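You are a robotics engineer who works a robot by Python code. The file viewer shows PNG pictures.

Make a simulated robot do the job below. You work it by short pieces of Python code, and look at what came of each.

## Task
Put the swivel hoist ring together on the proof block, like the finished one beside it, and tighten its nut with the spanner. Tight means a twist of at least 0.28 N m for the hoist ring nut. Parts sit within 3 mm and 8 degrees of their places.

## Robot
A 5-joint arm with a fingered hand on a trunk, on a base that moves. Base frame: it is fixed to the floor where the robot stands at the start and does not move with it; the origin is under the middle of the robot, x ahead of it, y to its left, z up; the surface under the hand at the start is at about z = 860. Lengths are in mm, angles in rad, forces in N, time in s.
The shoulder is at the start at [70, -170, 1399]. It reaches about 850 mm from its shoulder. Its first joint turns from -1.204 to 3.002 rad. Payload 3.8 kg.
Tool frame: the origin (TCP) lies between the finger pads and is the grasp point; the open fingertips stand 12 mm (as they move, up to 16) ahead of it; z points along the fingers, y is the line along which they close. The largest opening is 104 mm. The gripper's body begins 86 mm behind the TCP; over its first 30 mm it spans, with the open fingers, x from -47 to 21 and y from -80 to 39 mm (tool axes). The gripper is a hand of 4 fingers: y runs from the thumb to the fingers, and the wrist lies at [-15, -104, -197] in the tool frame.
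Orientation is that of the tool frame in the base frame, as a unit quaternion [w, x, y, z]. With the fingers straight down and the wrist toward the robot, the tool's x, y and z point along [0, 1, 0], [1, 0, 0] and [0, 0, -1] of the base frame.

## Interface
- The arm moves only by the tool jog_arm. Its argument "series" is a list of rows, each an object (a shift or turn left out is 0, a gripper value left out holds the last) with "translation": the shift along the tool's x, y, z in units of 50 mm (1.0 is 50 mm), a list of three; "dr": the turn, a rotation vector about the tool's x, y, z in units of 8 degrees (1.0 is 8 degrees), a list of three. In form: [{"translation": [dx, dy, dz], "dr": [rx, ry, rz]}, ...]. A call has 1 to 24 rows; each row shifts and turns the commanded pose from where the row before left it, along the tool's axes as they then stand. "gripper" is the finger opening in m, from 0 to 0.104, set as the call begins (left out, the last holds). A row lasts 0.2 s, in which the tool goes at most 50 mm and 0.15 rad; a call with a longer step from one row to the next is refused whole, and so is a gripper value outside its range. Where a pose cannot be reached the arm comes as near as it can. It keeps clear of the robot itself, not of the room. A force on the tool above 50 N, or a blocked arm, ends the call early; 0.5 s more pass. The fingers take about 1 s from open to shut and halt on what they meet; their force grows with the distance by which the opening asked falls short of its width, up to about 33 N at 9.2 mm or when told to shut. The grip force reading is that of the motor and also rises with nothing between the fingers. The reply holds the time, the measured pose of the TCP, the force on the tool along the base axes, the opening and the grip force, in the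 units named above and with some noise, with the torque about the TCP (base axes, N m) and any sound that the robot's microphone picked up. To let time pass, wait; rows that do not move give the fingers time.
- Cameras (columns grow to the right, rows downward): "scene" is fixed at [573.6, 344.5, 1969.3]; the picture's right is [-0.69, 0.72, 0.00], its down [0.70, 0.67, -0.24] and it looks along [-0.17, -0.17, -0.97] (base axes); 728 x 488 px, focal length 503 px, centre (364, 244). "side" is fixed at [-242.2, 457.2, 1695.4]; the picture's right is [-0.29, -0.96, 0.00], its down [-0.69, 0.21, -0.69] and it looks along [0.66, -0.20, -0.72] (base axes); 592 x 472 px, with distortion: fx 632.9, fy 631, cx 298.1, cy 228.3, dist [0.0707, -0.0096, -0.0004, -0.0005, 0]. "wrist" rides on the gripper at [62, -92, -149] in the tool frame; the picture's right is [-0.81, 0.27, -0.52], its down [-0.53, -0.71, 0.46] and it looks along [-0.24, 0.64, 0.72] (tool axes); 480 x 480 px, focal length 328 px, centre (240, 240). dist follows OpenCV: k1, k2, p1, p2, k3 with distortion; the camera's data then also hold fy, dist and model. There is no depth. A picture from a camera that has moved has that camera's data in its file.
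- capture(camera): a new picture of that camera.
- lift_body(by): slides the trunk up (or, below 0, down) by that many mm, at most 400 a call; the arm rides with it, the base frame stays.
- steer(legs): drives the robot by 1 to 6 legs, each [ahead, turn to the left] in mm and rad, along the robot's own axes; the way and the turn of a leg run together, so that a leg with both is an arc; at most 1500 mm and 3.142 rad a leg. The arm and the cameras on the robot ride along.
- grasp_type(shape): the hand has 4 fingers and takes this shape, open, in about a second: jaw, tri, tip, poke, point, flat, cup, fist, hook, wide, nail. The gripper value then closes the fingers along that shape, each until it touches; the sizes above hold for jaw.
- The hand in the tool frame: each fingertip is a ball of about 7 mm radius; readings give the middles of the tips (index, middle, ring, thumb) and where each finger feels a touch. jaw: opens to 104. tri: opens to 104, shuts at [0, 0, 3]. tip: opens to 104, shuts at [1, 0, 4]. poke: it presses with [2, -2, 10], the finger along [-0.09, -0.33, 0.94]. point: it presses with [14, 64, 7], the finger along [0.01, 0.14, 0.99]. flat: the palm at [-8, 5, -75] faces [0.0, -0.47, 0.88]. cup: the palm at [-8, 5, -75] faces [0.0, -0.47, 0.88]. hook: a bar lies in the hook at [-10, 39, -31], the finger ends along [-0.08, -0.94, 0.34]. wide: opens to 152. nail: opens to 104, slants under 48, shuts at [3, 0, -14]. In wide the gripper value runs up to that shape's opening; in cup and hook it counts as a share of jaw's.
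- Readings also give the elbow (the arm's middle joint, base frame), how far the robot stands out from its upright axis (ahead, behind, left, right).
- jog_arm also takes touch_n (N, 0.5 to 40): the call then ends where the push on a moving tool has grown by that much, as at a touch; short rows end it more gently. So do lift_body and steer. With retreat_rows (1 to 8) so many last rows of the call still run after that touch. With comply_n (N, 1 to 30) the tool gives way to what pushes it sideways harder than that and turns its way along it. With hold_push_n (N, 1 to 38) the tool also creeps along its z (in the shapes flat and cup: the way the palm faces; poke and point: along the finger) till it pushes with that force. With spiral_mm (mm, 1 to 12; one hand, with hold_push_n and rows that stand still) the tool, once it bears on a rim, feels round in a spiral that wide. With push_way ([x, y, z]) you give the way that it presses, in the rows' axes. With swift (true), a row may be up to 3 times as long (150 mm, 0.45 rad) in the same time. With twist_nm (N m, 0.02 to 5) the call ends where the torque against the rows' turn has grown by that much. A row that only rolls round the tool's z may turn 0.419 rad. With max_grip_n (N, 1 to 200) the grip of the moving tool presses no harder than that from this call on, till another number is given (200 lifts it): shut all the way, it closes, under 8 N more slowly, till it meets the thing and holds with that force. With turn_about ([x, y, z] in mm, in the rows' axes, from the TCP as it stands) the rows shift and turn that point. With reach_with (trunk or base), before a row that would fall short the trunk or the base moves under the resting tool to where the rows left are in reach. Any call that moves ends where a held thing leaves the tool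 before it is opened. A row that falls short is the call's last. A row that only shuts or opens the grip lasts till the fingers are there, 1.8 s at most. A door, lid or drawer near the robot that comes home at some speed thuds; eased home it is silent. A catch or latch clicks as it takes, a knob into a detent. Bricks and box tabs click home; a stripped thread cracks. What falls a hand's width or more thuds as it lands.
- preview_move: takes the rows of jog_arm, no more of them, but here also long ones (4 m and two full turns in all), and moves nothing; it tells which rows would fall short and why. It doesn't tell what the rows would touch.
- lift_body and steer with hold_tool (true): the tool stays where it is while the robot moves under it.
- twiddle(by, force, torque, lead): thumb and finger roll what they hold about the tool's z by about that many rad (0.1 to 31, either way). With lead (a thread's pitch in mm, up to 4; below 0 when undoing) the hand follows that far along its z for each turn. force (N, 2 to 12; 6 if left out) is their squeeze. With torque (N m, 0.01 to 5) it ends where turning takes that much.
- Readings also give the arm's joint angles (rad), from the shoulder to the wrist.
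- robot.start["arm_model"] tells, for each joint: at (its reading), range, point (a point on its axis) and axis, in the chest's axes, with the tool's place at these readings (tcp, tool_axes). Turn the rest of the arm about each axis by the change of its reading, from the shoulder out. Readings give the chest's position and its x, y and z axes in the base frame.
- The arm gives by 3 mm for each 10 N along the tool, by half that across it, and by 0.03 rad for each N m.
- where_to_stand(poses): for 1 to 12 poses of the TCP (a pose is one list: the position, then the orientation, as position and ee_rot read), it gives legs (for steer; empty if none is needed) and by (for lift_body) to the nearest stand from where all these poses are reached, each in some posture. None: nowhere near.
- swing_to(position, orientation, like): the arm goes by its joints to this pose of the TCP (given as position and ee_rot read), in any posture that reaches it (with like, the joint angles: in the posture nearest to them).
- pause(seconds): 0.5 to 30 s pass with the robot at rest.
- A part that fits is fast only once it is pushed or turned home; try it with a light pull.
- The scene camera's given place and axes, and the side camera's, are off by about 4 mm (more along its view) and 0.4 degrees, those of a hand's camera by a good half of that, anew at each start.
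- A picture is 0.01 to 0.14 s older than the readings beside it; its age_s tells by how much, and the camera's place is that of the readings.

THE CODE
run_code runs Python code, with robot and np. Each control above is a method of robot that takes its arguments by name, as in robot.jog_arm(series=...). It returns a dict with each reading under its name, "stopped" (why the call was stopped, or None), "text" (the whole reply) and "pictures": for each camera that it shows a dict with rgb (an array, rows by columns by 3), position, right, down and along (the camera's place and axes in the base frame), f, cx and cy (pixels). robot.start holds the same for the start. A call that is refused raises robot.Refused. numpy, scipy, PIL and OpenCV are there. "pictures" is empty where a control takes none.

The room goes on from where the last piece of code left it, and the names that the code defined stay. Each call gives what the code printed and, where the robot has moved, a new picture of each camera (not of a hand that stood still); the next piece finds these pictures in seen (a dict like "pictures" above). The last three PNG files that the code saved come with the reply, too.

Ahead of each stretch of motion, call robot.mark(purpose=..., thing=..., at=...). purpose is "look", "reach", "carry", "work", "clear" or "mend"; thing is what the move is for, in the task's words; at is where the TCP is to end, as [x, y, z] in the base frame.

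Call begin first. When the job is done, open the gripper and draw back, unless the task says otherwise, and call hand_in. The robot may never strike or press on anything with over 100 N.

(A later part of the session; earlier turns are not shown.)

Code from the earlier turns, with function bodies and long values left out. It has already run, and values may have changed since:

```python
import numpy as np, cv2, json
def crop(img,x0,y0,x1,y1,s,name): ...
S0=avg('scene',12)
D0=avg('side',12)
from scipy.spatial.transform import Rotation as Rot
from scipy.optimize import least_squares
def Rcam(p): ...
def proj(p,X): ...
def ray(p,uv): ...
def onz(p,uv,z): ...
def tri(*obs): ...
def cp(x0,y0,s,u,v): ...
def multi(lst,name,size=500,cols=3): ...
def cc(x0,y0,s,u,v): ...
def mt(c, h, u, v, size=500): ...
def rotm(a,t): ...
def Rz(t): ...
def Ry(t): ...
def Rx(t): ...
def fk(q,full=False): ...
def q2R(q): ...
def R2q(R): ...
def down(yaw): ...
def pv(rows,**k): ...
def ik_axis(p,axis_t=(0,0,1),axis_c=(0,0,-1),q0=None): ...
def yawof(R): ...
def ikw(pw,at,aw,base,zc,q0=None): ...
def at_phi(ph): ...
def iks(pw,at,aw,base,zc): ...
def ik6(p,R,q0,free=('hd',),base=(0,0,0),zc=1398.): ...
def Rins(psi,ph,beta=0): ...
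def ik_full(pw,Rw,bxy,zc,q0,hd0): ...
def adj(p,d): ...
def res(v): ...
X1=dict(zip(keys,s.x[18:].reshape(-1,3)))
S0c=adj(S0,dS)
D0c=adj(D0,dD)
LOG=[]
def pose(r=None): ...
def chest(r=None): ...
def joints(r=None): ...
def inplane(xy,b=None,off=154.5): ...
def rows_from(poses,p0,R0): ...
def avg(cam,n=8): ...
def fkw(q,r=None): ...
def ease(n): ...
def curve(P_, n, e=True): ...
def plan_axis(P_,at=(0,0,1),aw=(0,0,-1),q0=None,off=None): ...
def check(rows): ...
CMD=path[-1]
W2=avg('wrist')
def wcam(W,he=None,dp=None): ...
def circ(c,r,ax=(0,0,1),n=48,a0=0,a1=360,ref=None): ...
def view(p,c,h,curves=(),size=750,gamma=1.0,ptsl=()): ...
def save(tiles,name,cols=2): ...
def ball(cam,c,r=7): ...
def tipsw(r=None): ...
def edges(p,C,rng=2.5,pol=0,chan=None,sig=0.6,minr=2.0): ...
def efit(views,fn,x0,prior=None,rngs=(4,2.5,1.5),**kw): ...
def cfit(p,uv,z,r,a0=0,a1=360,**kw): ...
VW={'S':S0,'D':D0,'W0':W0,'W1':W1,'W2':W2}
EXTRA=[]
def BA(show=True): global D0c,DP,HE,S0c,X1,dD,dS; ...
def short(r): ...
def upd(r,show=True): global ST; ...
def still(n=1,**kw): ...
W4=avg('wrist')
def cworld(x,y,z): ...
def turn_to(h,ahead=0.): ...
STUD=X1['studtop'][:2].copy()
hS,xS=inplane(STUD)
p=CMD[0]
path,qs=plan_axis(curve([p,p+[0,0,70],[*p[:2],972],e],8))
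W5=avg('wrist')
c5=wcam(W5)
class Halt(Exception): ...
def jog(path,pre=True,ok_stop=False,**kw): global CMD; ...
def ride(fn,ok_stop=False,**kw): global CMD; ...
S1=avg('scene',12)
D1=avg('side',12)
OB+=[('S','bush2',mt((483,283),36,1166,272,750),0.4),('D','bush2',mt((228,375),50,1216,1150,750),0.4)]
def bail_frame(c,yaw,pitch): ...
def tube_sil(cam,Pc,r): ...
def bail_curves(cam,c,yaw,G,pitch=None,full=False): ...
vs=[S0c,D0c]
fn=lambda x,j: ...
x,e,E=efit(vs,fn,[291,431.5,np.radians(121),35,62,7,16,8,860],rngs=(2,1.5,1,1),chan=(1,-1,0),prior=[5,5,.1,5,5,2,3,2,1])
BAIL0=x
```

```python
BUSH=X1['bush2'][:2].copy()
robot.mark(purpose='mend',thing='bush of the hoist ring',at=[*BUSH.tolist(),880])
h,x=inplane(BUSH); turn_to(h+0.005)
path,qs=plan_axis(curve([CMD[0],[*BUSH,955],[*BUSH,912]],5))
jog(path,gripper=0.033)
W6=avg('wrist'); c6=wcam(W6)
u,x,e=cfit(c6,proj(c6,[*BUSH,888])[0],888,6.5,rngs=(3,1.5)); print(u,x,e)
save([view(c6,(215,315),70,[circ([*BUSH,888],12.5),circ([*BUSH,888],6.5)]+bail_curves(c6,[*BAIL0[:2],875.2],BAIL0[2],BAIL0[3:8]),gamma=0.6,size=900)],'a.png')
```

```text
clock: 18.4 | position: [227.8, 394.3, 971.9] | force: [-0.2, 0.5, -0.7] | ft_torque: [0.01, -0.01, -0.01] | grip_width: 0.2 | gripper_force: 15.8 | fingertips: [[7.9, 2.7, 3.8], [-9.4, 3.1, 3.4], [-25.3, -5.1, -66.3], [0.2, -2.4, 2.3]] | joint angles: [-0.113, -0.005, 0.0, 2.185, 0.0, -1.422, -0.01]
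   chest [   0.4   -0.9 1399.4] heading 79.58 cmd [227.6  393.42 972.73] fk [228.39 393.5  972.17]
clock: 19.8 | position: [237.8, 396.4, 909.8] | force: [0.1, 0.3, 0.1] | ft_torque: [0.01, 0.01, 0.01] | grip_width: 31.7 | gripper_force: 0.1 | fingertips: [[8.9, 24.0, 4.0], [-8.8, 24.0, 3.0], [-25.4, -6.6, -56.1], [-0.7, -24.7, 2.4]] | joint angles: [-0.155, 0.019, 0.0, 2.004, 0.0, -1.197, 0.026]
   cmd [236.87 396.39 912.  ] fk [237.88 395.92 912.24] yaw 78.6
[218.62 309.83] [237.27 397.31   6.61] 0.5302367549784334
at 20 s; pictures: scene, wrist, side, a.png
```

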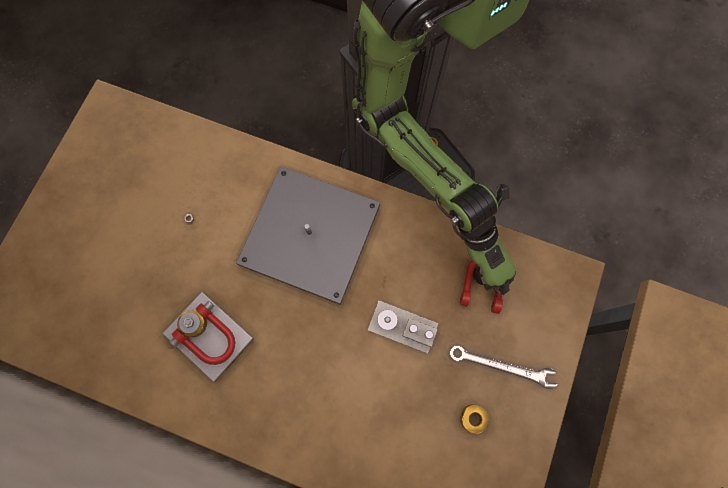

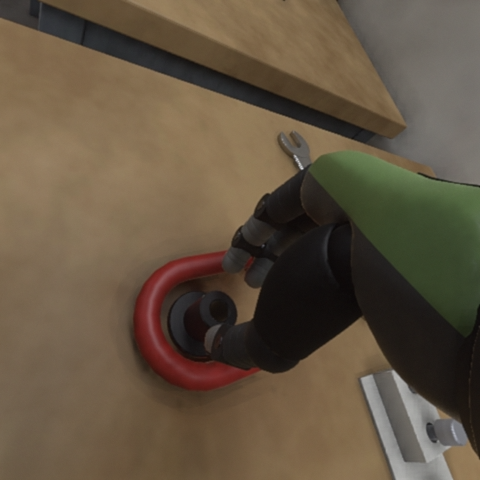

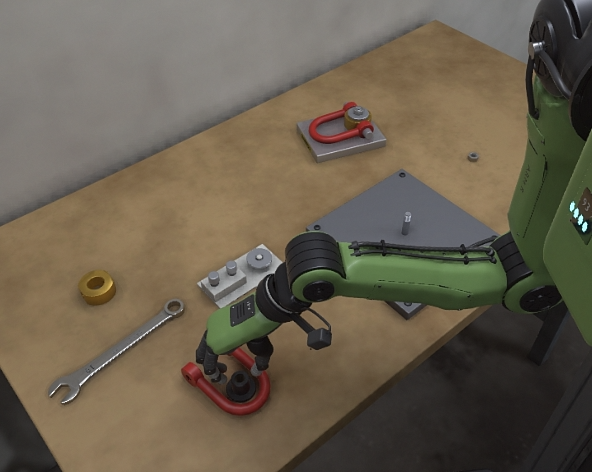

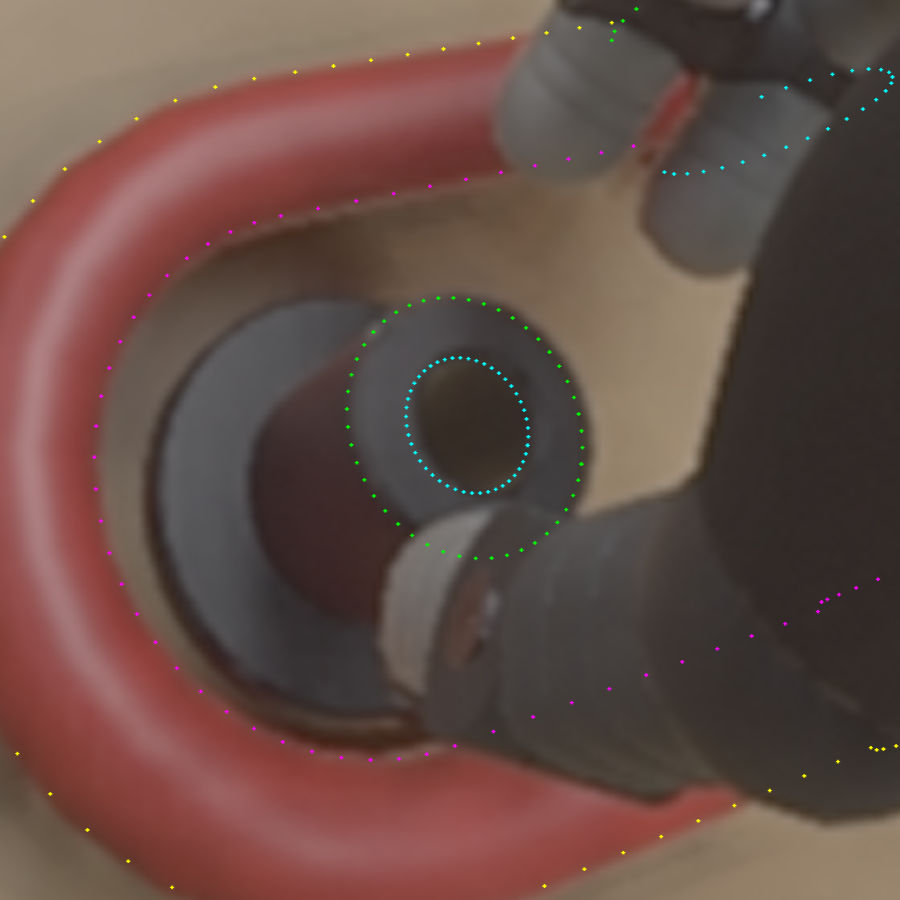

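```python
tgt=CMD[0]+[-0.5,0.3,-29]
path,qs=plan_axis(curve([CMD[0],tgt],3))
jog(path,gripper=0.029)
still(1,gripper=0.0,max_grip_n=9)
W7=avg('wrist',4)
path,qs=plan_axis(curve([CMD[0],CMD[0]+[0,0,8]],2))
jog(path)
W8=avg('wrist',4)
upd(robot.pause(seconds=1.0))
W9=avg('wrist',4)
save([view(w,(230,305),50,gamma=0.6,size=500) for w in (W7,W8,W9)],'a.png',cols=3)
```

```text
clock: 20.9 | position: [236.8, 397.1, 881.9] | force: [1.2, 0.5, 1.7] | ft_torque: [0.04, 0.03, -0.01] | grip_width: 28.1 | gripper_force: 0.0 | fingertips: [[8.3, 20.9, 3.5], [-9.6, 21.0, 3.7], [-25.0, -6.9, -55.0], [0.2, -21.7, 3.1]] | touch: [[12.7, 26.1, 6.2], -, -, [4.1, -28.0, 7.1]] | joint angles: [-0.166, 0.016, 0.0, 1.908, 0.0, -1.091, 0.024]
   cmd [236.37 396.69 883.  ] fk [236.77 396.66 881.96] yaw 78.6
clock: 21.7 | position: [236.8, 397.5, 881.5] | force: [0.9, -0.3, 0.2] | mean force: [-0.02, -0.6, 0.72] | ft_torque: [0.02, 0.0, 0.01] | grip_width: 18.4 | gripper_force: 9.4 | fingertips: [[9.3, 14.9, 4.4], [-8.6, 15.9, 3.3], [-25.5, -6.8, -55.6], [-0.2, -18.0, 3.8]] | touch: [[4.7, 10.9, 3.6], [-6.0, 11.7, 4.5], -, [0.7, -12.9, 2.7]] | joint angles: [-0.164, 0.016, 0.0, 1.906, 0.0, -1.093, 0.024]
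clock: 22.6 | position: [236.5, 397.4, 889.2] | force: [0.2, 0.1, -0.5] | ft_torque: [0.0, 0.03, -0.01] | grip_width: 18.6 | gripper_force: 9.3 | fingertips: [[9.3, 14.9, 4.4], [-8.4, 15.2, 4.5], [-25.3, -6.2, -64.0], [-0.4, -18.5, 2.3]] | touch: [[5.7, 11.1, 4.5], [-6.1, 11.8, 4.5], -, [0.6, -12.5, 2.8]] | joint angles: [-0.162, 0.016, 0.0, 1.934, 0.0, -1.121, 0.024]
   cmd [236.37 396.69 891.  ] fk [237.25 398.55 890.08] yaw 78.5
clock: 23.6 | position: [236.7, 397.3, 889.6] | force: [-0.5, 0.0, -1.7] | mean force: [-0.01, -0.01, -1.26] | ft_torque: [0.03, -0.01, 0.0] | grip_width: 18.6 | gripper_force: 8.2 | fingertips: [[9.3, 14.9, 4.4], [-8.4, 15.2, 4.5], [-25.6, -4.5, -65.6], [-0.4, -18.5, 2.3]] | touch: [[6.1, 10.9, 3.8], [-5.7, 12.1, 4.2], -, [0.7, -12.0, 2.9]] | joint angles: [-0.162, 0.017, 0.0, 1.934, 0.0, -1.122, 0.024]
at 24 s; pictures: scene, wrist, side, a.png
```

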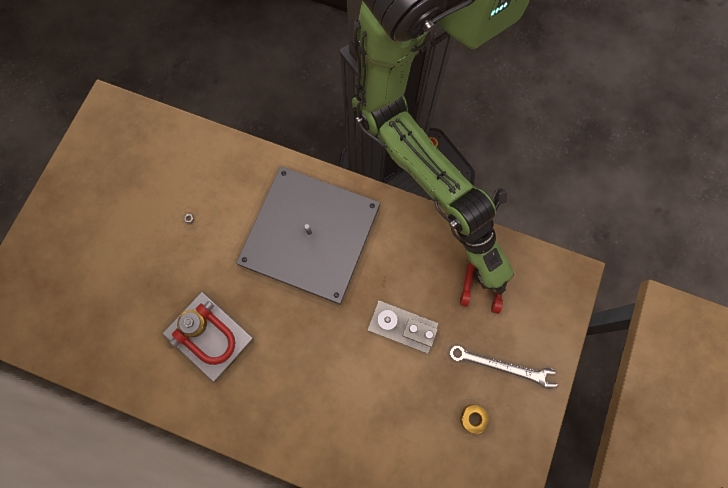

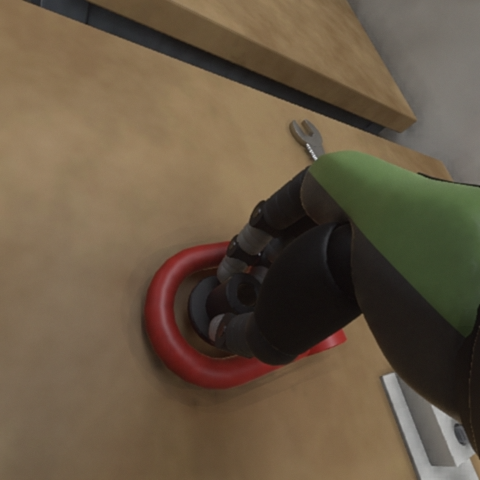

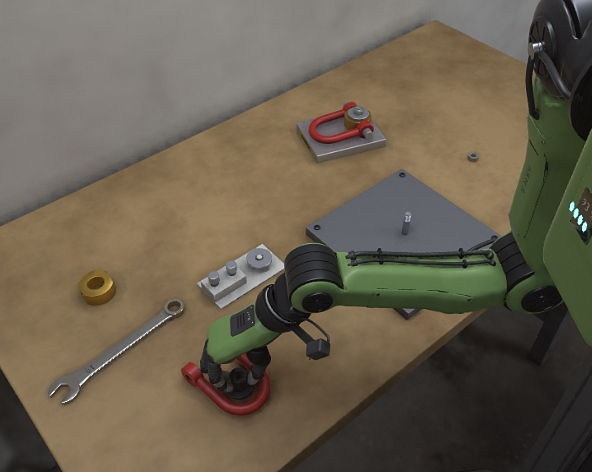

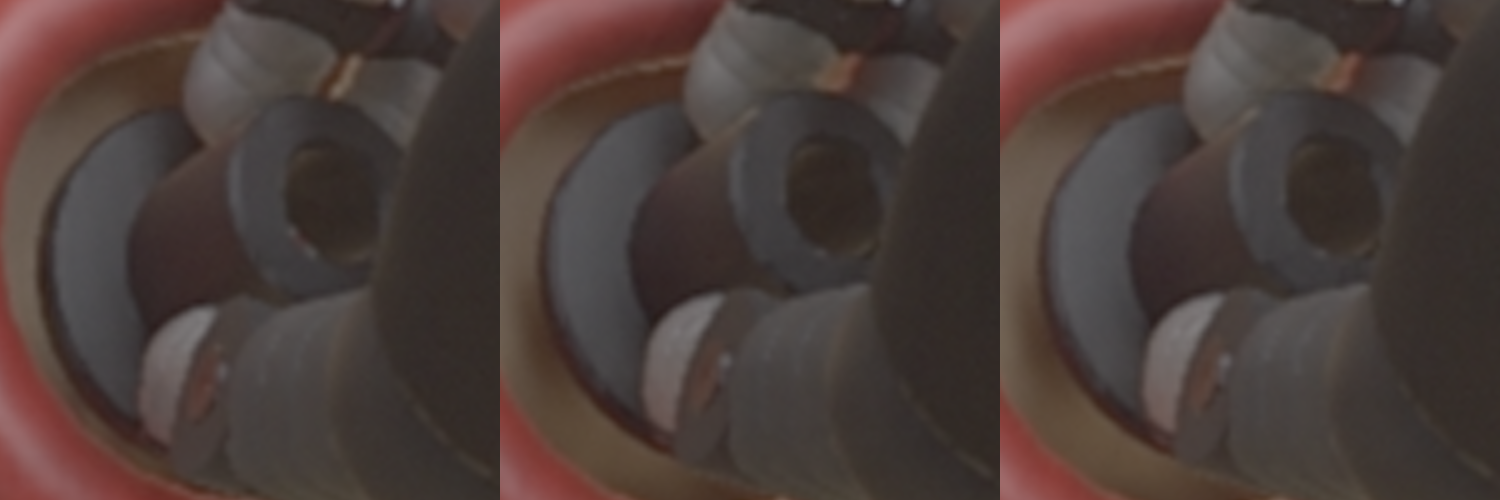

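```python
def tcam(W): return wcam(dict(W,tp=np.zeros(3),tR=np.eye(3)))
def bushcurves(x):
    c=np.array(x[:3]); ax=Rot.from_rotvec([x[3],x[4],0]).apply([0,0,1])
    return [circ(c,6.6,ax,n=30,a0=-100,a1=100),circ(c,12.5,ax,n=24,a0=-60,a1=70),circ(c+ax*28,22.5,ax,n=30,a0=-60,a1=25),circ(c+ax*24,12.5,ax,n=20,a0=-50,a1=30)]
T=[]
for w in (W4,W7,W8,W9):
    t=tcam(w); x,e,E=efit([t],lambda x,j:bushcurves(x),[0,-0.5,-6.5,0,0],prior=[1,1,2,.03,.03],rngs=(2.5,1.5,1),minr=1); print(x,np.degrees(x[3:]),e); T.append(view(t,(225,305),45,bushcurves(x),gamma=0.6,size=600))
save(T,'a.png')
def shift(a,b,box):
    x0,y0,x1,y1=box; A=a['fl'].mean(2).astype(np.float32);B=b['fl'].mean(2).astype(np.float32)
    M=np.float32([[1,0,x0],[0,1,y0]]); _,M=cv2.findTransformECC(A[y0:y1,x0:x1],B,M,cv2.MOTION_TRANSLATION,(3,100,1e-6),None,3); return M[:,2]-[x0,y0]
print(shift(W8,W9,(186,290,225,312)),shift(W8,W9,(224,278,250,308)),shift(W8,W9,(205,315,235,345)))
```

```text
[-2.29  2.32 -2.97  0.07  0.01] [4.15 0.49] 0.4466953145669303
[-1.84  2.33 -3.91  0.04 -0.  ] [ 2.24 -0.22] 0.43735324501143036
[-2.4   3.78 -2.2   0.04  0.01] [2.02 0.49] 0.34939218477464246
[-2.08  3.3  -3.12  0.03  0.01] [1.62 0.34] 0.3660704309335832
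[ 0.07 -0.13] [ 0.06 -0.01] [-0.01  0.13]
at 24 s; pictures: a.png
```

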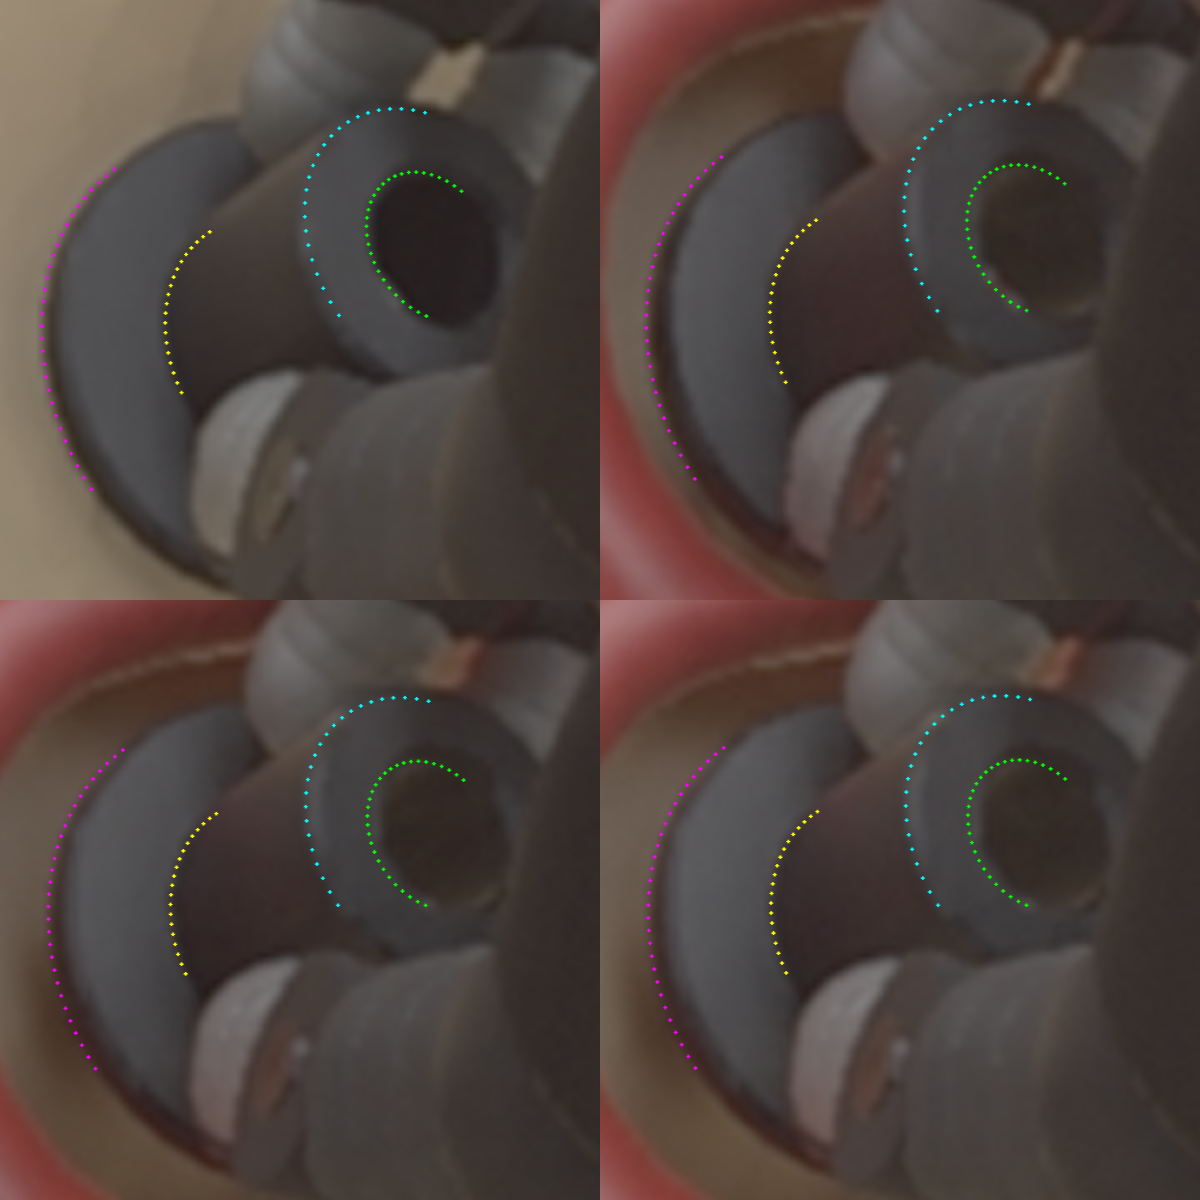

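```python
STUD=X1['studtop'][:2].copy(); hS,xS=inplane(STUD)
robot.mark(purpose='carry',thing='bush of the hoist ring',at=[*STUD.tolist(),902])
p=CMD[0]; e=cworld(xS,-154.5,962)
path,qs=plan_axis(curve([p,p+[0,0,50],[*p[:2],962],e],7))
jog(path)
W10=avg('wrist',4); sh=shift(W9,W10,(224,278,250,308)); print(sh)
if np.abs(sh).max()<2:
    turn_to(hS)
W11=avg('wrist',8); print(shift(W9,W11,(224,278,250,308))); c=wcam(W11)
save([view(c,(215,320),60,[circ(X1['studtop'],5),circ(X1['studbase'],6)],gamma=0.6,size=900)],'a.png')
```

```text
clock: 25.4 | position: [228.1, 381.0, 959.4] | force: [0.5, 0.0, -0.9] | ft_torque: [0.01, 0.01, 0.0] | grip_width: 18.4 | gripper_force: 8.8 | fingertips: [[9.3, 14.9, 4.4], [-8.8, 16.9, 3.7], [-24.6, -3.6, -65.7], [0.5, -17.5, 2.9]] | touch: [[6.3, 11.0, 4.4], [-6.4, 12.2, 3.9], -, [0.1, -11.5, 3.2]] | joint angles: [-0.166, 0.003, 0.0, 2.19, 0.0, -1.375, 0.002]
   cmd [227.51 379.91 962.  ] fk [228.6  381.52 959.77] yaw 79.6
[0.74 0.36]
clock: 28.2 | position: [442.4, 45.9, 959.1] | force: [-0.2, 0.0, -1.1] | ft_torque: [0.01, 0.03, 0.02] | grip_width: 18.5 | gripper_force: 9.2 | fingertips: [[9.3, 14.9, 4.4], [-8.8, 16.9, 3.7], [-24.6, -3.6, -65.7], [-0.1, -17.6, 2.8]] | touch: [[6.6, 11.1, 3.3], [-7.6, 11.8, 4.2], -, [0.7, -11.7, 2.7]] | joint angles: [-0.166, 0.002, 0.0, 2.19, 0.0, -1.375, 0.0]
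   chest [   0.8    0.8 1398.9] heading 26.43 cmd [440.61  46.62 962.  ] fk [442.39  46.98 959.76]
[-0.38 -0.02]
at 28 s; pictures: scene, wrist, side, a.png
```

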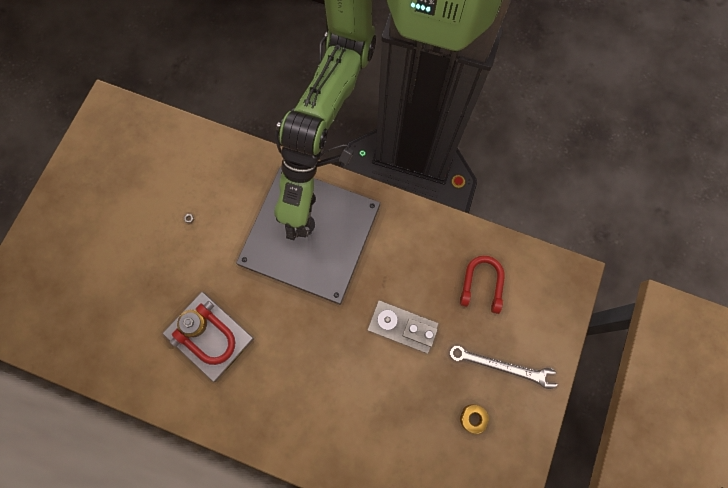

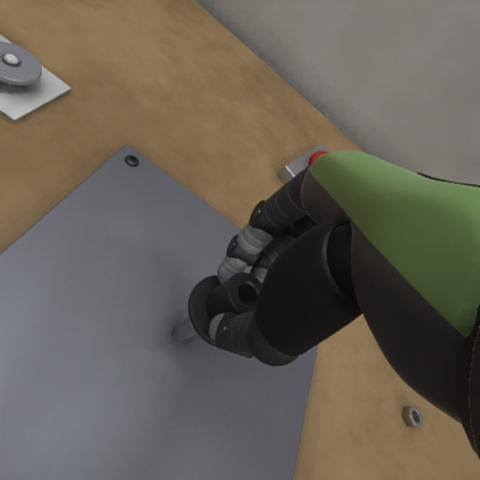

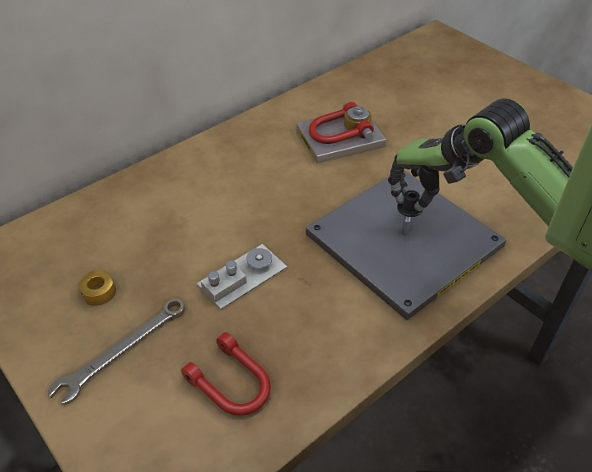

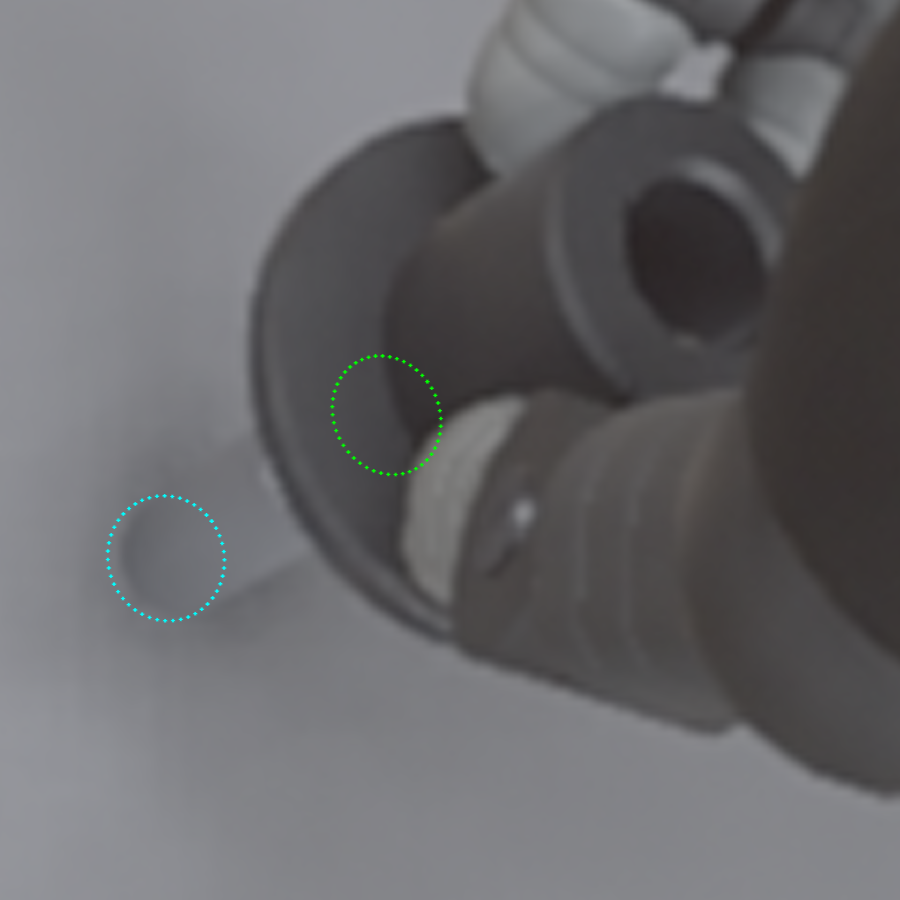

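```python
VW['W11']=W11; VW['W6']=W6
def addobs(nm,k,r,sig=0.4,**kw):
    c=wcam(VW[nm]); u,x,e=cfit(c,proj(c,X1[k])[0],X1[k][2],r,**kw); print(nm,k,u,x,X1[k],round(e,2)); OB.append((nm,k,u,sig)); return u
addobs('W11','b3',6.3,rngs=(2.5,1.5)); addobs('W11','washer',21,rngs=(3,1.5),sig=0.7,a0=-130,a1=20)
OB.append(('W6','bush2',(218.62,309.83),0.4))
c=wcam(W11); t=tcam(W11)
def bushcurves(x):
    c=np.array(x[:3]); ax=Rot.from_rotvec([x[3],x[4],0]).apply([0,0,1])
    return [circ(c+ax*1,x[5],ax,n=20,a0=-50,a1=30),circ(c+ax*1,x[5],ax,n=20,a0=70,a1=150),circ(c+ax*27.5,x[6],ax,n=40,a0=-70,a1=50),circ(c+ax*24,x[5],ax,n=20,a0=-50,a1=30)]
x,e,E=efit([t],lambda x,j:bushcurves(x),[-1,0.5,-6.5,0,0,12.5,22.5],prior=[2,2,.3,.02,.02,.5,1],rngs=(2.5,1.5,1),minr=1); print(x,np.degrees(x[3:5]),e)
save([view(t,(225,305),45,bushcurves(x),gamma=0.6),view(c,(412,417),20,[circ(X1['nut'],6)]),view(c,(35,85),45,[circ(X1['washer'],21),[X1['tray2'],X1['tray1']]]),view(c,(131,158),20,[circ(X1['b3'],6.3)])],'a.png')
def circ3(P_):
    P_=np.array(P_)[:,:2]; A=np.c_[2*P_,np.ones(len(P_))]; s=np.linalg.lstsq(A,(P_**2).sum(1),rcond=None)[0]; return s[:2],np.sqrt(s[2]+s[:2]@s[:2])
for l in LOG[-4:]: print(circ3([l['fingertips'][i] for i in(0,1,3)]),circ3([l['touch'][i] for i in(0,1,3)]) if isinstance(l['touch'],list) else l['touch'])
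```

```text
W11 b3 [131.93 161.03] [500.18 192.17   6.31] [498.32 192.2  879.52] 0.15
W11 washer [10.65 61.1 ] [461.72 310.3   22.3 ] [460.14 309.55 879.23] 0.27
[ 1.05 -0.69 -6.42 -0.09 -0.07 11.87 21.47] [-5.4  -3.79] 0.32618809878243366
(array([ 0.19, -0.56]), np.float64(17.94807123462131)) (array([-0.87,  0.17]), np.float64(12.753476994496781))
(array([ 0.19, -0.56]), np.float64(17.94807123462131)) (array([-0.92,  0.47]), np.float64(12.57413677127275))
(array([-1.46,  0.43]), np.float64(18.03411423995119)) (array([-1.06,  0.92]), np.float64(12.477462159139787))
(array([-1.46,  0.4 ]), np.float64(18.054883039119908)) (array([-1.02,  0.91]), np.float64(12.725108034080748))
at 28 s; pictures: a.png
```

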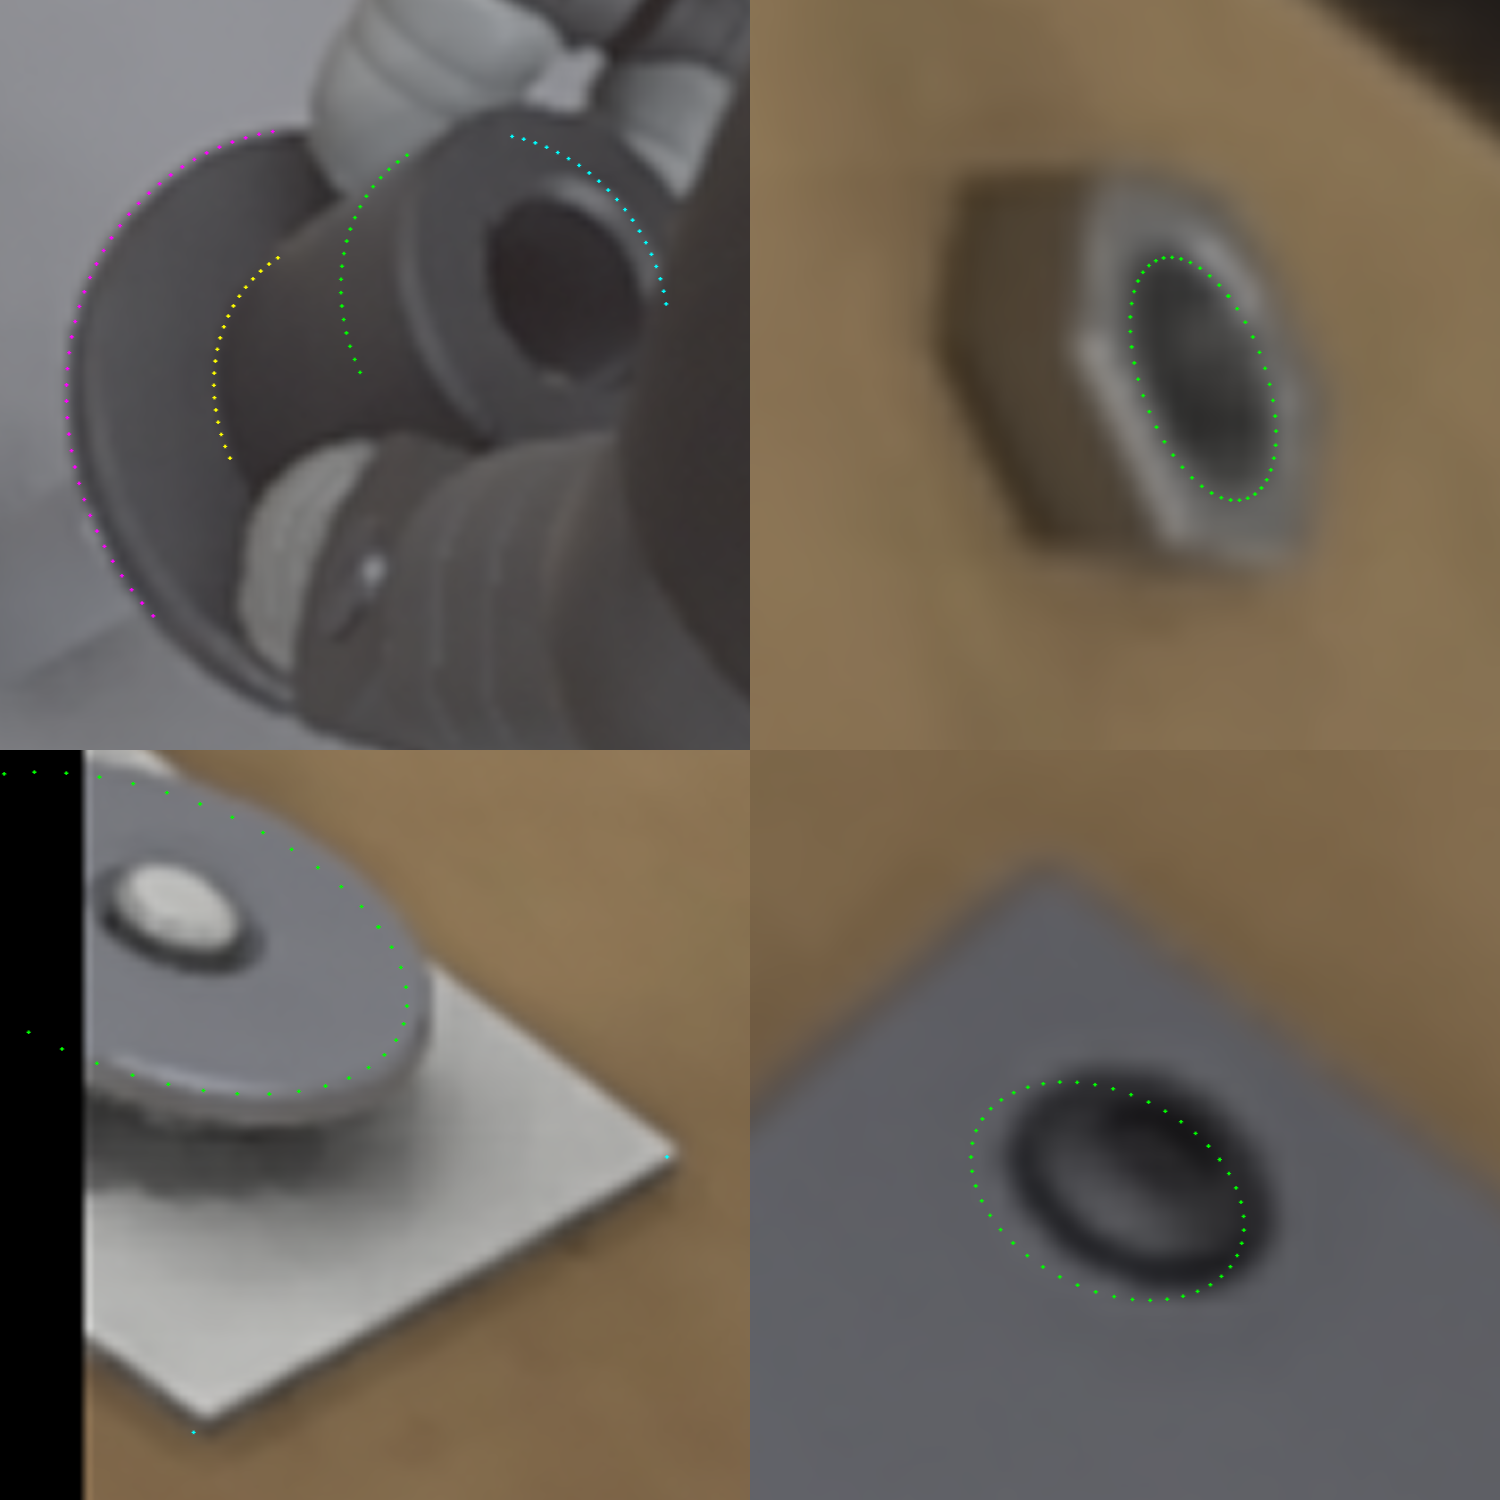

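```python
OB+=[('W11','nut',mt((412,417),20,1208,368,750),0.6),('W11','tray2',mt((35,85),45,680,1152,750),0.8),('W11','tray1',mt((35,85),45,205,1420,750),0.8),('W11','studbase',(155+176/7.5,260+553/7.5),0.8)]
BA(); print(X1['studtop'],X1['bush2'],X1['bushtop'])
def cyl_curves(cam,c,ax,r,h0,h1,top=True,bottom=True,sides=True,n=24,span=85):
    # c + ax*h ; ax points away from the camera side (down); h0 top, h1 bottom
    ax=np.array(ax,float); V=cam['position']-c; Vp=V-ax*(V@ax); Vp/=np.linalg.norm(Vp); N=np.cross(ax,Vp); out=[]
    if top: out.append(circ(c+ax*h0,r,ax,n=n,a0=180-span,a1=180+span,ref=Vp))
    if bottom: out.append(circ(c+ax*h1,r,ax,n=n,a0=-span,a1=span,ref=Vp))
    if sides:
        s=np.linspace(h0+1,h1-1,8)[:,None]; out+=[c+ax*s+r*N,c+ax*s-r*N]
    return out
c2=wcam(W2,dp=DP['W2'])
def bfn(cam,c,ax,H,rb,rf,tf):
    return cyl_curves(cam,c,ax,rb,0.7,H-tf,sides=False)+cyl_curves(cam,c,ax,rf,H-tf+0.5,H,top=False,sides=False,span=80)+[circ(c+ax*0.6,6.4,ax,n=30)]
dn=np.array([0,0,-1.])
fn=lambda x,j:bfn(c2,np.array([x[0],x[1],859.6+x[2]]),dn,x[2],x[3],x[4],4)
x,e,E=efit([c2],fn,[248.4,534,29,12.5,22.5],rngs=(2,1.5,1),minr=1); print(x,e); BD=x[2:]
t=tcam(W11)
fn2=lambda x,j:bfn(t,np.array(x[:3]),Rot.from_rotvec([x[3],x[4],0]).apply([0,0,1]),*BD,4)
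y,e,E=efit([t],fn2,[-1,0.6,-7.5,0,0],prior=[2,2,.5,.02,.02],rngs=(2,1.5,1),minr=1); print(y,np.degrees(y[3:]),e)
save([view(c2,(185,335),40,fn(x,0),gamma=0.6),view(t,(225,305),45,fn2(y,0),gamma=0.6)],'a.png')
bb=y[:3]+Rot.from_rotvec([y[3],y[4],0]).apply([0,0,BD[0]]); print('bottom',bb)
c=wcam(W11,dp=DP['W11']); tp=W11['tp']+DP['W11'][:3]; print('stud in tool',W11['tR'].T@(X1['studtop']-tp))
```

```text
cost 11.108349324090007 103
[[-0.19  0.56  1.28 -0.02  0.15 -0.05]
 [ 0.12 -0.24  0.33  0.03 -0.13 -0.17]
 [-0.7  -1.6   0.98  0.26 -0.21 -0.19]]
{'W0': [0.3, 0.0, 0.1], 'W1': [-0.2, -0.1, -0.1], 'W11': [-0.7, 0.1, -0.2], 'W2': [-0.0, -0.3, -0.2], 'W3': [0.2, 0.5, 0.4], 'W5': [0.1, -0.2, -0.1], 'W6': [0.2, -0.1, 0.0]}
[440.05  48.27 927.49] [236.77 396.4  889.57] [248.64 534.05 887.94]
[248.61 533.61  28.99  12.95  22.02] 0.24897234384169786
[-1.28  1.25 -8.6   0.04  0.02] [2.49 0.94] 0.319042163138294
bottom [-0.81 -0.01 20.36]
stud in tool [ 2.81 -0.68 31.36]
at 28 s; pictures: a.png
```

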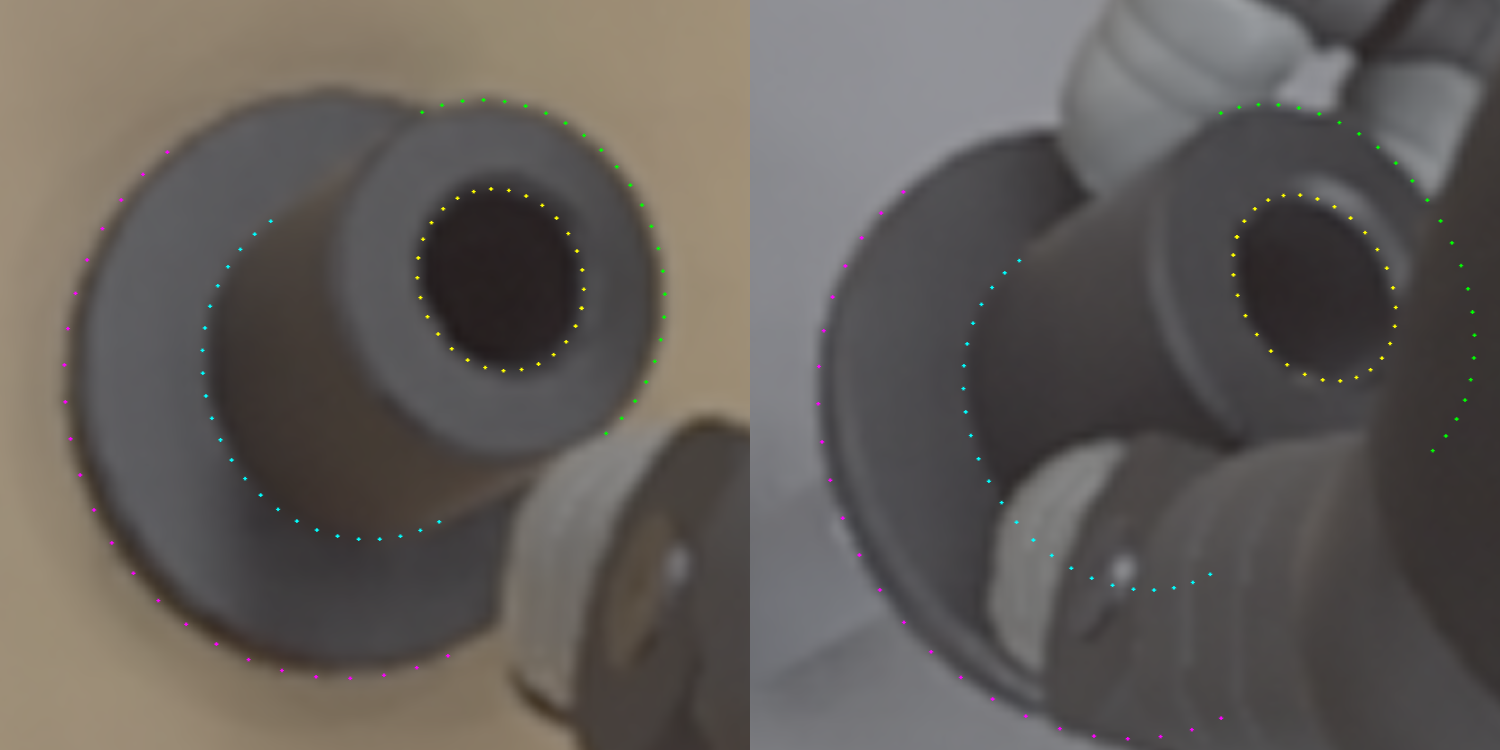

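```python
def rel(d,n=2,at=(0,0,1),aw=(0,0,-1),**kw):
    path,qs=plan_axis(curve([CMD[0],CMD[0]+np.array(d,float)],n),at,aw); return jog(path,**kw)
def locate(W,obs,show=True):
    # pose correction of a wrist view from known points: obs list of (name, radius, kw)
    c=wcam(W); O=[]
    for k,r,kw in obs:
        u,x,e=cfit(c,proj(c,X1[k])[0],X1[k][2],r,**kw); O.append((k,u))
    def f(dp):
        cc_=wcam(W,dp=dp); return np.r_[np.ravel([(proj(cc_,X1[k])[0]-u)/0.3 for k,u in O]),dp/[.6,.6,.6,.001,.001,.001]]
    s=least_squares(f,np.zeros(6),x_scale=[1,1,1,.001,.001,.001])
    if show: print('pose corr',s.x[:3],s.x[3:]*1000,s.cost)
    return s.x
R=pose()[1]; d=R@np.array([3.6,-0.7,8.5])
pa=pose()[0]; fa=fkw(joints())[0]
rel(d,2)
print('want',d,'got',pose()[0]-pa,fkw(joints())[0]-fa)
W12=avg('wrist'); dp=locate(W12,[('b3',6.3,dict(rngs=(2.5,1.5)))])
print('stud in tool',W12['tR'].T@(X1['studtop']-W12['tp']-dp[:3]),shift(W11,W12,(224,278,250,308)))
```

```text
clock: 29.1 | position: [439.2, 49.9, 951.9] | force: [0.1, 0.0, -1.3] | ft_torque: [0.01, 0.01, 0.03] | grip_width: 18.5 | gripper_force: 8.4 | fingertips: [[9.3, 14.9, 4.4], [-8.8, 16.9, 3.7], [-24.6, -3.6, -65.7], [-0.1, -17.6, 2.8]] | touch: [[6.1, 10.8, 4.2], [-6.6, 11.9, 4.3], -, [0.2, -12.1, 3.2]] | joint angles: [-0.175, -0.009, 0.0, 2.169, 0.0, -1.347, -0.014]
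   cmd [438.43  49.55 953.49] fk [439.89  50.27 951.78] yaw 27.0
want [-2.18  2.92 -8.51] got [-3.2  4.  -7.2] [-2.5   3.3  -7.98]
pose corr [-0.01 -0.37 -0.23] [-0.16  0.04 -0.06] 0.3248582520252579
stud in tool [-1.47  0.17 24.18] [0.08 0.1 ]
at 29 s; pictures: scene, wrist, side
```

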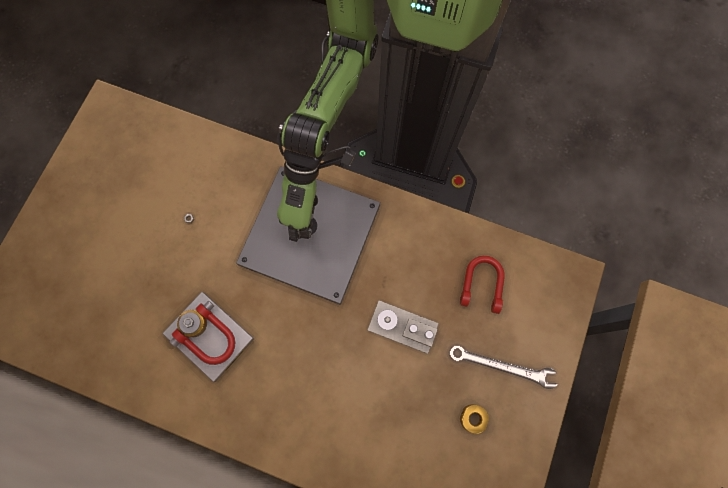

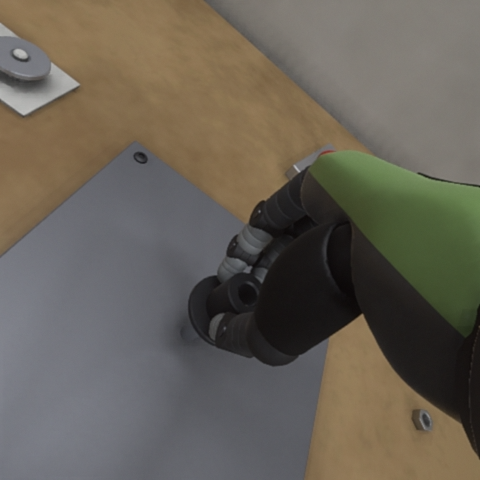

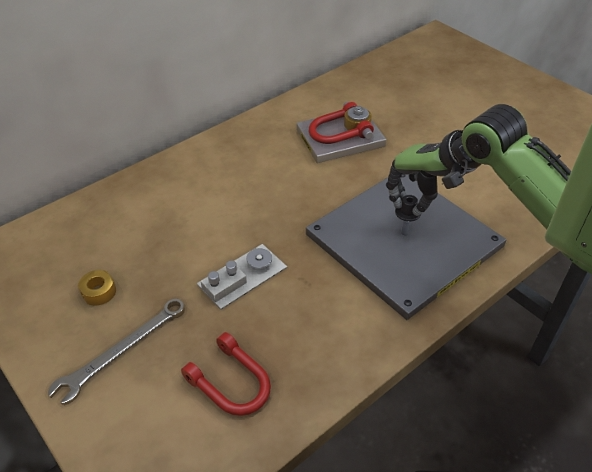

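```python
R=pose()[1]; p=CMD[0]+R@np.array([-0.5,0,3])
P_=[p]+[p+[0,0,-z] for z in np.linspace(4,51,11)]
path,qs=plan_axis(P_)
r=jog(path,touch_n=4,ok_stop=True)
```

```text
clock: 32.2 | position: [441.5, 48.5, 901.2] | force: [1.3, -1.4, -0.2] | ft_torque: [0.04, -0.04, 0.0] | grip_width: 16.6 | gripper_force: 9.0 | fingertips: [[9.3, 14.9, 4.4], [-7.8, 15.7, 4.0], [-24.6, -3.6, -65.7], [0.9, -18.5, 3.1]] | touch: [[6.0, 12.0, 4.1], [-5.9, 12.0, 3.4], -, [0.2, -11.9, 3.2]] | joint angles: [-0.209, -0.005, 0.0, 2.018, 0.0, -1.159, -0.012] | stopped in row 12: the force on the tool changed by as much as was asked; the commanded pose now lies on the row's line, as far along as the tool got
   cmd [441.1   49.47 901.85] fk [441.1   49.47 901.85] yaw 27.0
at 32 s; pictures: scene, wrist, side
```

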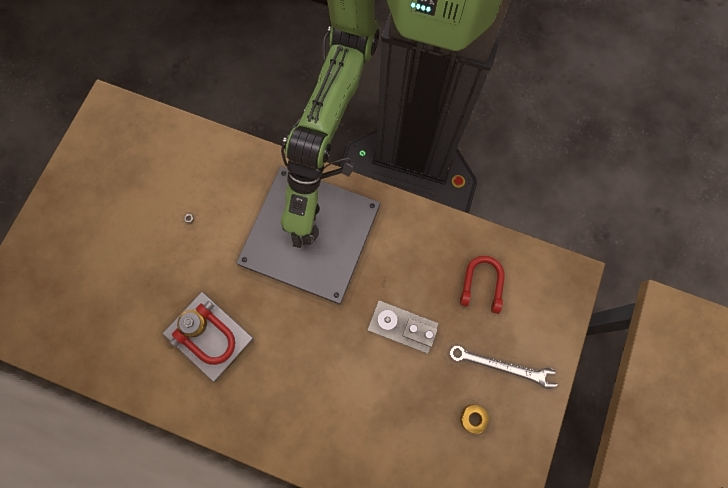

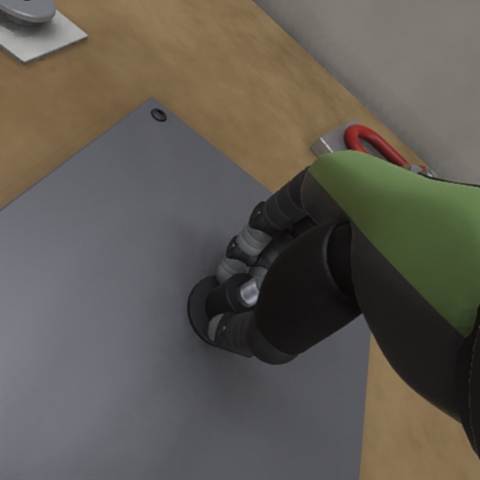

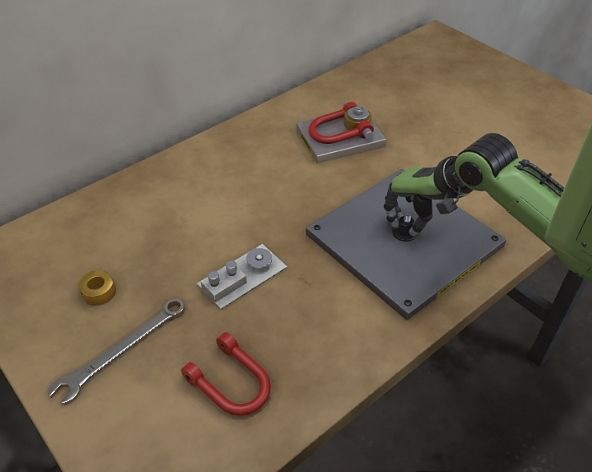

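```python
CMD=(np.r_[path[-1][0][:2],CMD[0][2]],path[-1][1])
def tilt_of(R): return np.degrees(np.arcsin(-R[2,0]))   # + : tool x down
Gc=np.r_[BAIL0[:2]+40*np.array([np.cos(BAIL0[2]+np.pi/2),np.sin(BAIL0[2]+np.pi/2)]),872]; print(Gc)
ey=np.array([np.cos(BAIL0[2]),np.sin(BAIL0[2]),0])
for b in ((0,0),(60,25)):
  for zc in (1399,1485):
    for hd in (60,70,80,90,100,110,120,130):
        q,e,R,pp=ikw(Gc,(0,1,0),ey,(b[0],b[1],np.radians(hd)),zc,np.array([-0.2,0.2,1.8,-0.8,-0.5]))
        if e<0.3: print(b,zc,hd,np.degrees(q).round(),'tilt %.0f'%tilt_of(R),'elbow',pp[2].round())
```

```text
[255.97 409.28 872.  ]
(0, 0) 1399 70 [-15. -14.  96. -21. -81.] tilt 53 elbow [  86.  -16. 1073.]
(0, 0) 1399 80 [-15.  -1. 105. -38. -55.] tilt 39 elbow [ 162.  -17. 1063.]
(0, 0) 1399 90 [-20.  12. 109. -42. -34.] tilt 34 elbow [ 238.  -13. 1076.]
(0, 0) 1399 100 [-27.  26. 112. -42.  -9.] tilt 29 elbow [ 321.   12. 1114.]
(0, 0) 1399 110 [-40.  43. 113. -36.  22.] tilt 20 elbow [ 401.   78. 1190.]
(0, 0) 1399 120 [-57.  67.  94.   9.  74.] tilt -14 elbow [ 430.  217. 1302.]
(0, 0) 1399 130 [-57.  59.  71.  42.  86.] tilt -33 elbow [ 392.  249. 1280.]
(0, 0) 1485 70 [ -9. -10.  73.  -4. -77.] tilt 52 elbow [ 118.    9. 1151.]
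(0, 0) 1485 80 [-11.  -1.  84. -21. -55.] tilt 39 elbow [ 167.    3. 1146.]
(0, 0) 1485 90 [-16.   9.  89. -26. -36.] tilt 33 elbow [ 222.    7. 1154.]
(0, 0) 1485 100 [-22.  19.  92. -27. -16.] tilt 28 elbow [ 280.   25. 1177.]
(0, 0) 1485 110 [-31.  30.  93. -24.   6.] tilt 21 elbow [ 335.   63. 1216.]
(0, 0) 1485 120 [-41.  40.  91. -15.  31.] tilt 12 elbow [ 374.  124. 1269.]
(0, 0) 1485 130 [-51.  46.  80.   6.  56.] tilt -4 elbow [ 377.  196. 1313.]
(60, 25) 1399 80 [-19. -10. 110. -44. -59.] tilt 32 elbow [ 169.   -5. 1073.]
(60, 25) 1399 90 [-22.   3. 114. -47. -38.] tilt 28 elbow [ 244.   -6. 1074.]
(60, 25) 1399 100 [-28.  16. 117. -47. -16.] tilt 24 elbow [ 328.   14. 1097.]
(60, 25) 1399 110 [-37.  31. 118. -43.  11.] tilt 18 elbow [ 413.   65. 1150.]
(60, 25) 1399 120 [-54.  56. 113. -21.  56.] tilt -1 elbow [ 483.  192. 1262.]
(60, 25) 1399 130 [-59.  57.  84.  32.  85.] tilt -36 elbow [ 455.  262. 1278.]
(60, 25) 1485 70 [-15. -17.  79.  -7. -81.] tilt 48 elbow [ 132.   14. 1163.]
(60, 25) 1485 80 [-16.  -7.  89. -26. -57.] tilt 34 elbow [ 185.   10. 1153.]
(60, 25) 1485 90 [-19.   2.  94. -30. -39.] tilt 28 elbow [ 241.   13. 1155.]
(60, 25) 1485 100 [-24.  12.  97. -31. -20.] tilt 23 elbow [ 301.   28. 1169.]
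(60, 25) 1485 110 [-31.  22.  99. -29.   1.] tilt 18 elbow [ 361.   62. 1200.]
(60, 25) 1485 120 [-40.  32.  98. -23.  25.] tilt 10 elbow [ 409.  119. 1246.]
(60, 25) 1485 130 [-50.  41.  91.  -5.  51.] tilt -4 elbow [ 429.  194. 1297.]
at 32 s; pictures: none, as the robot has not moved
```

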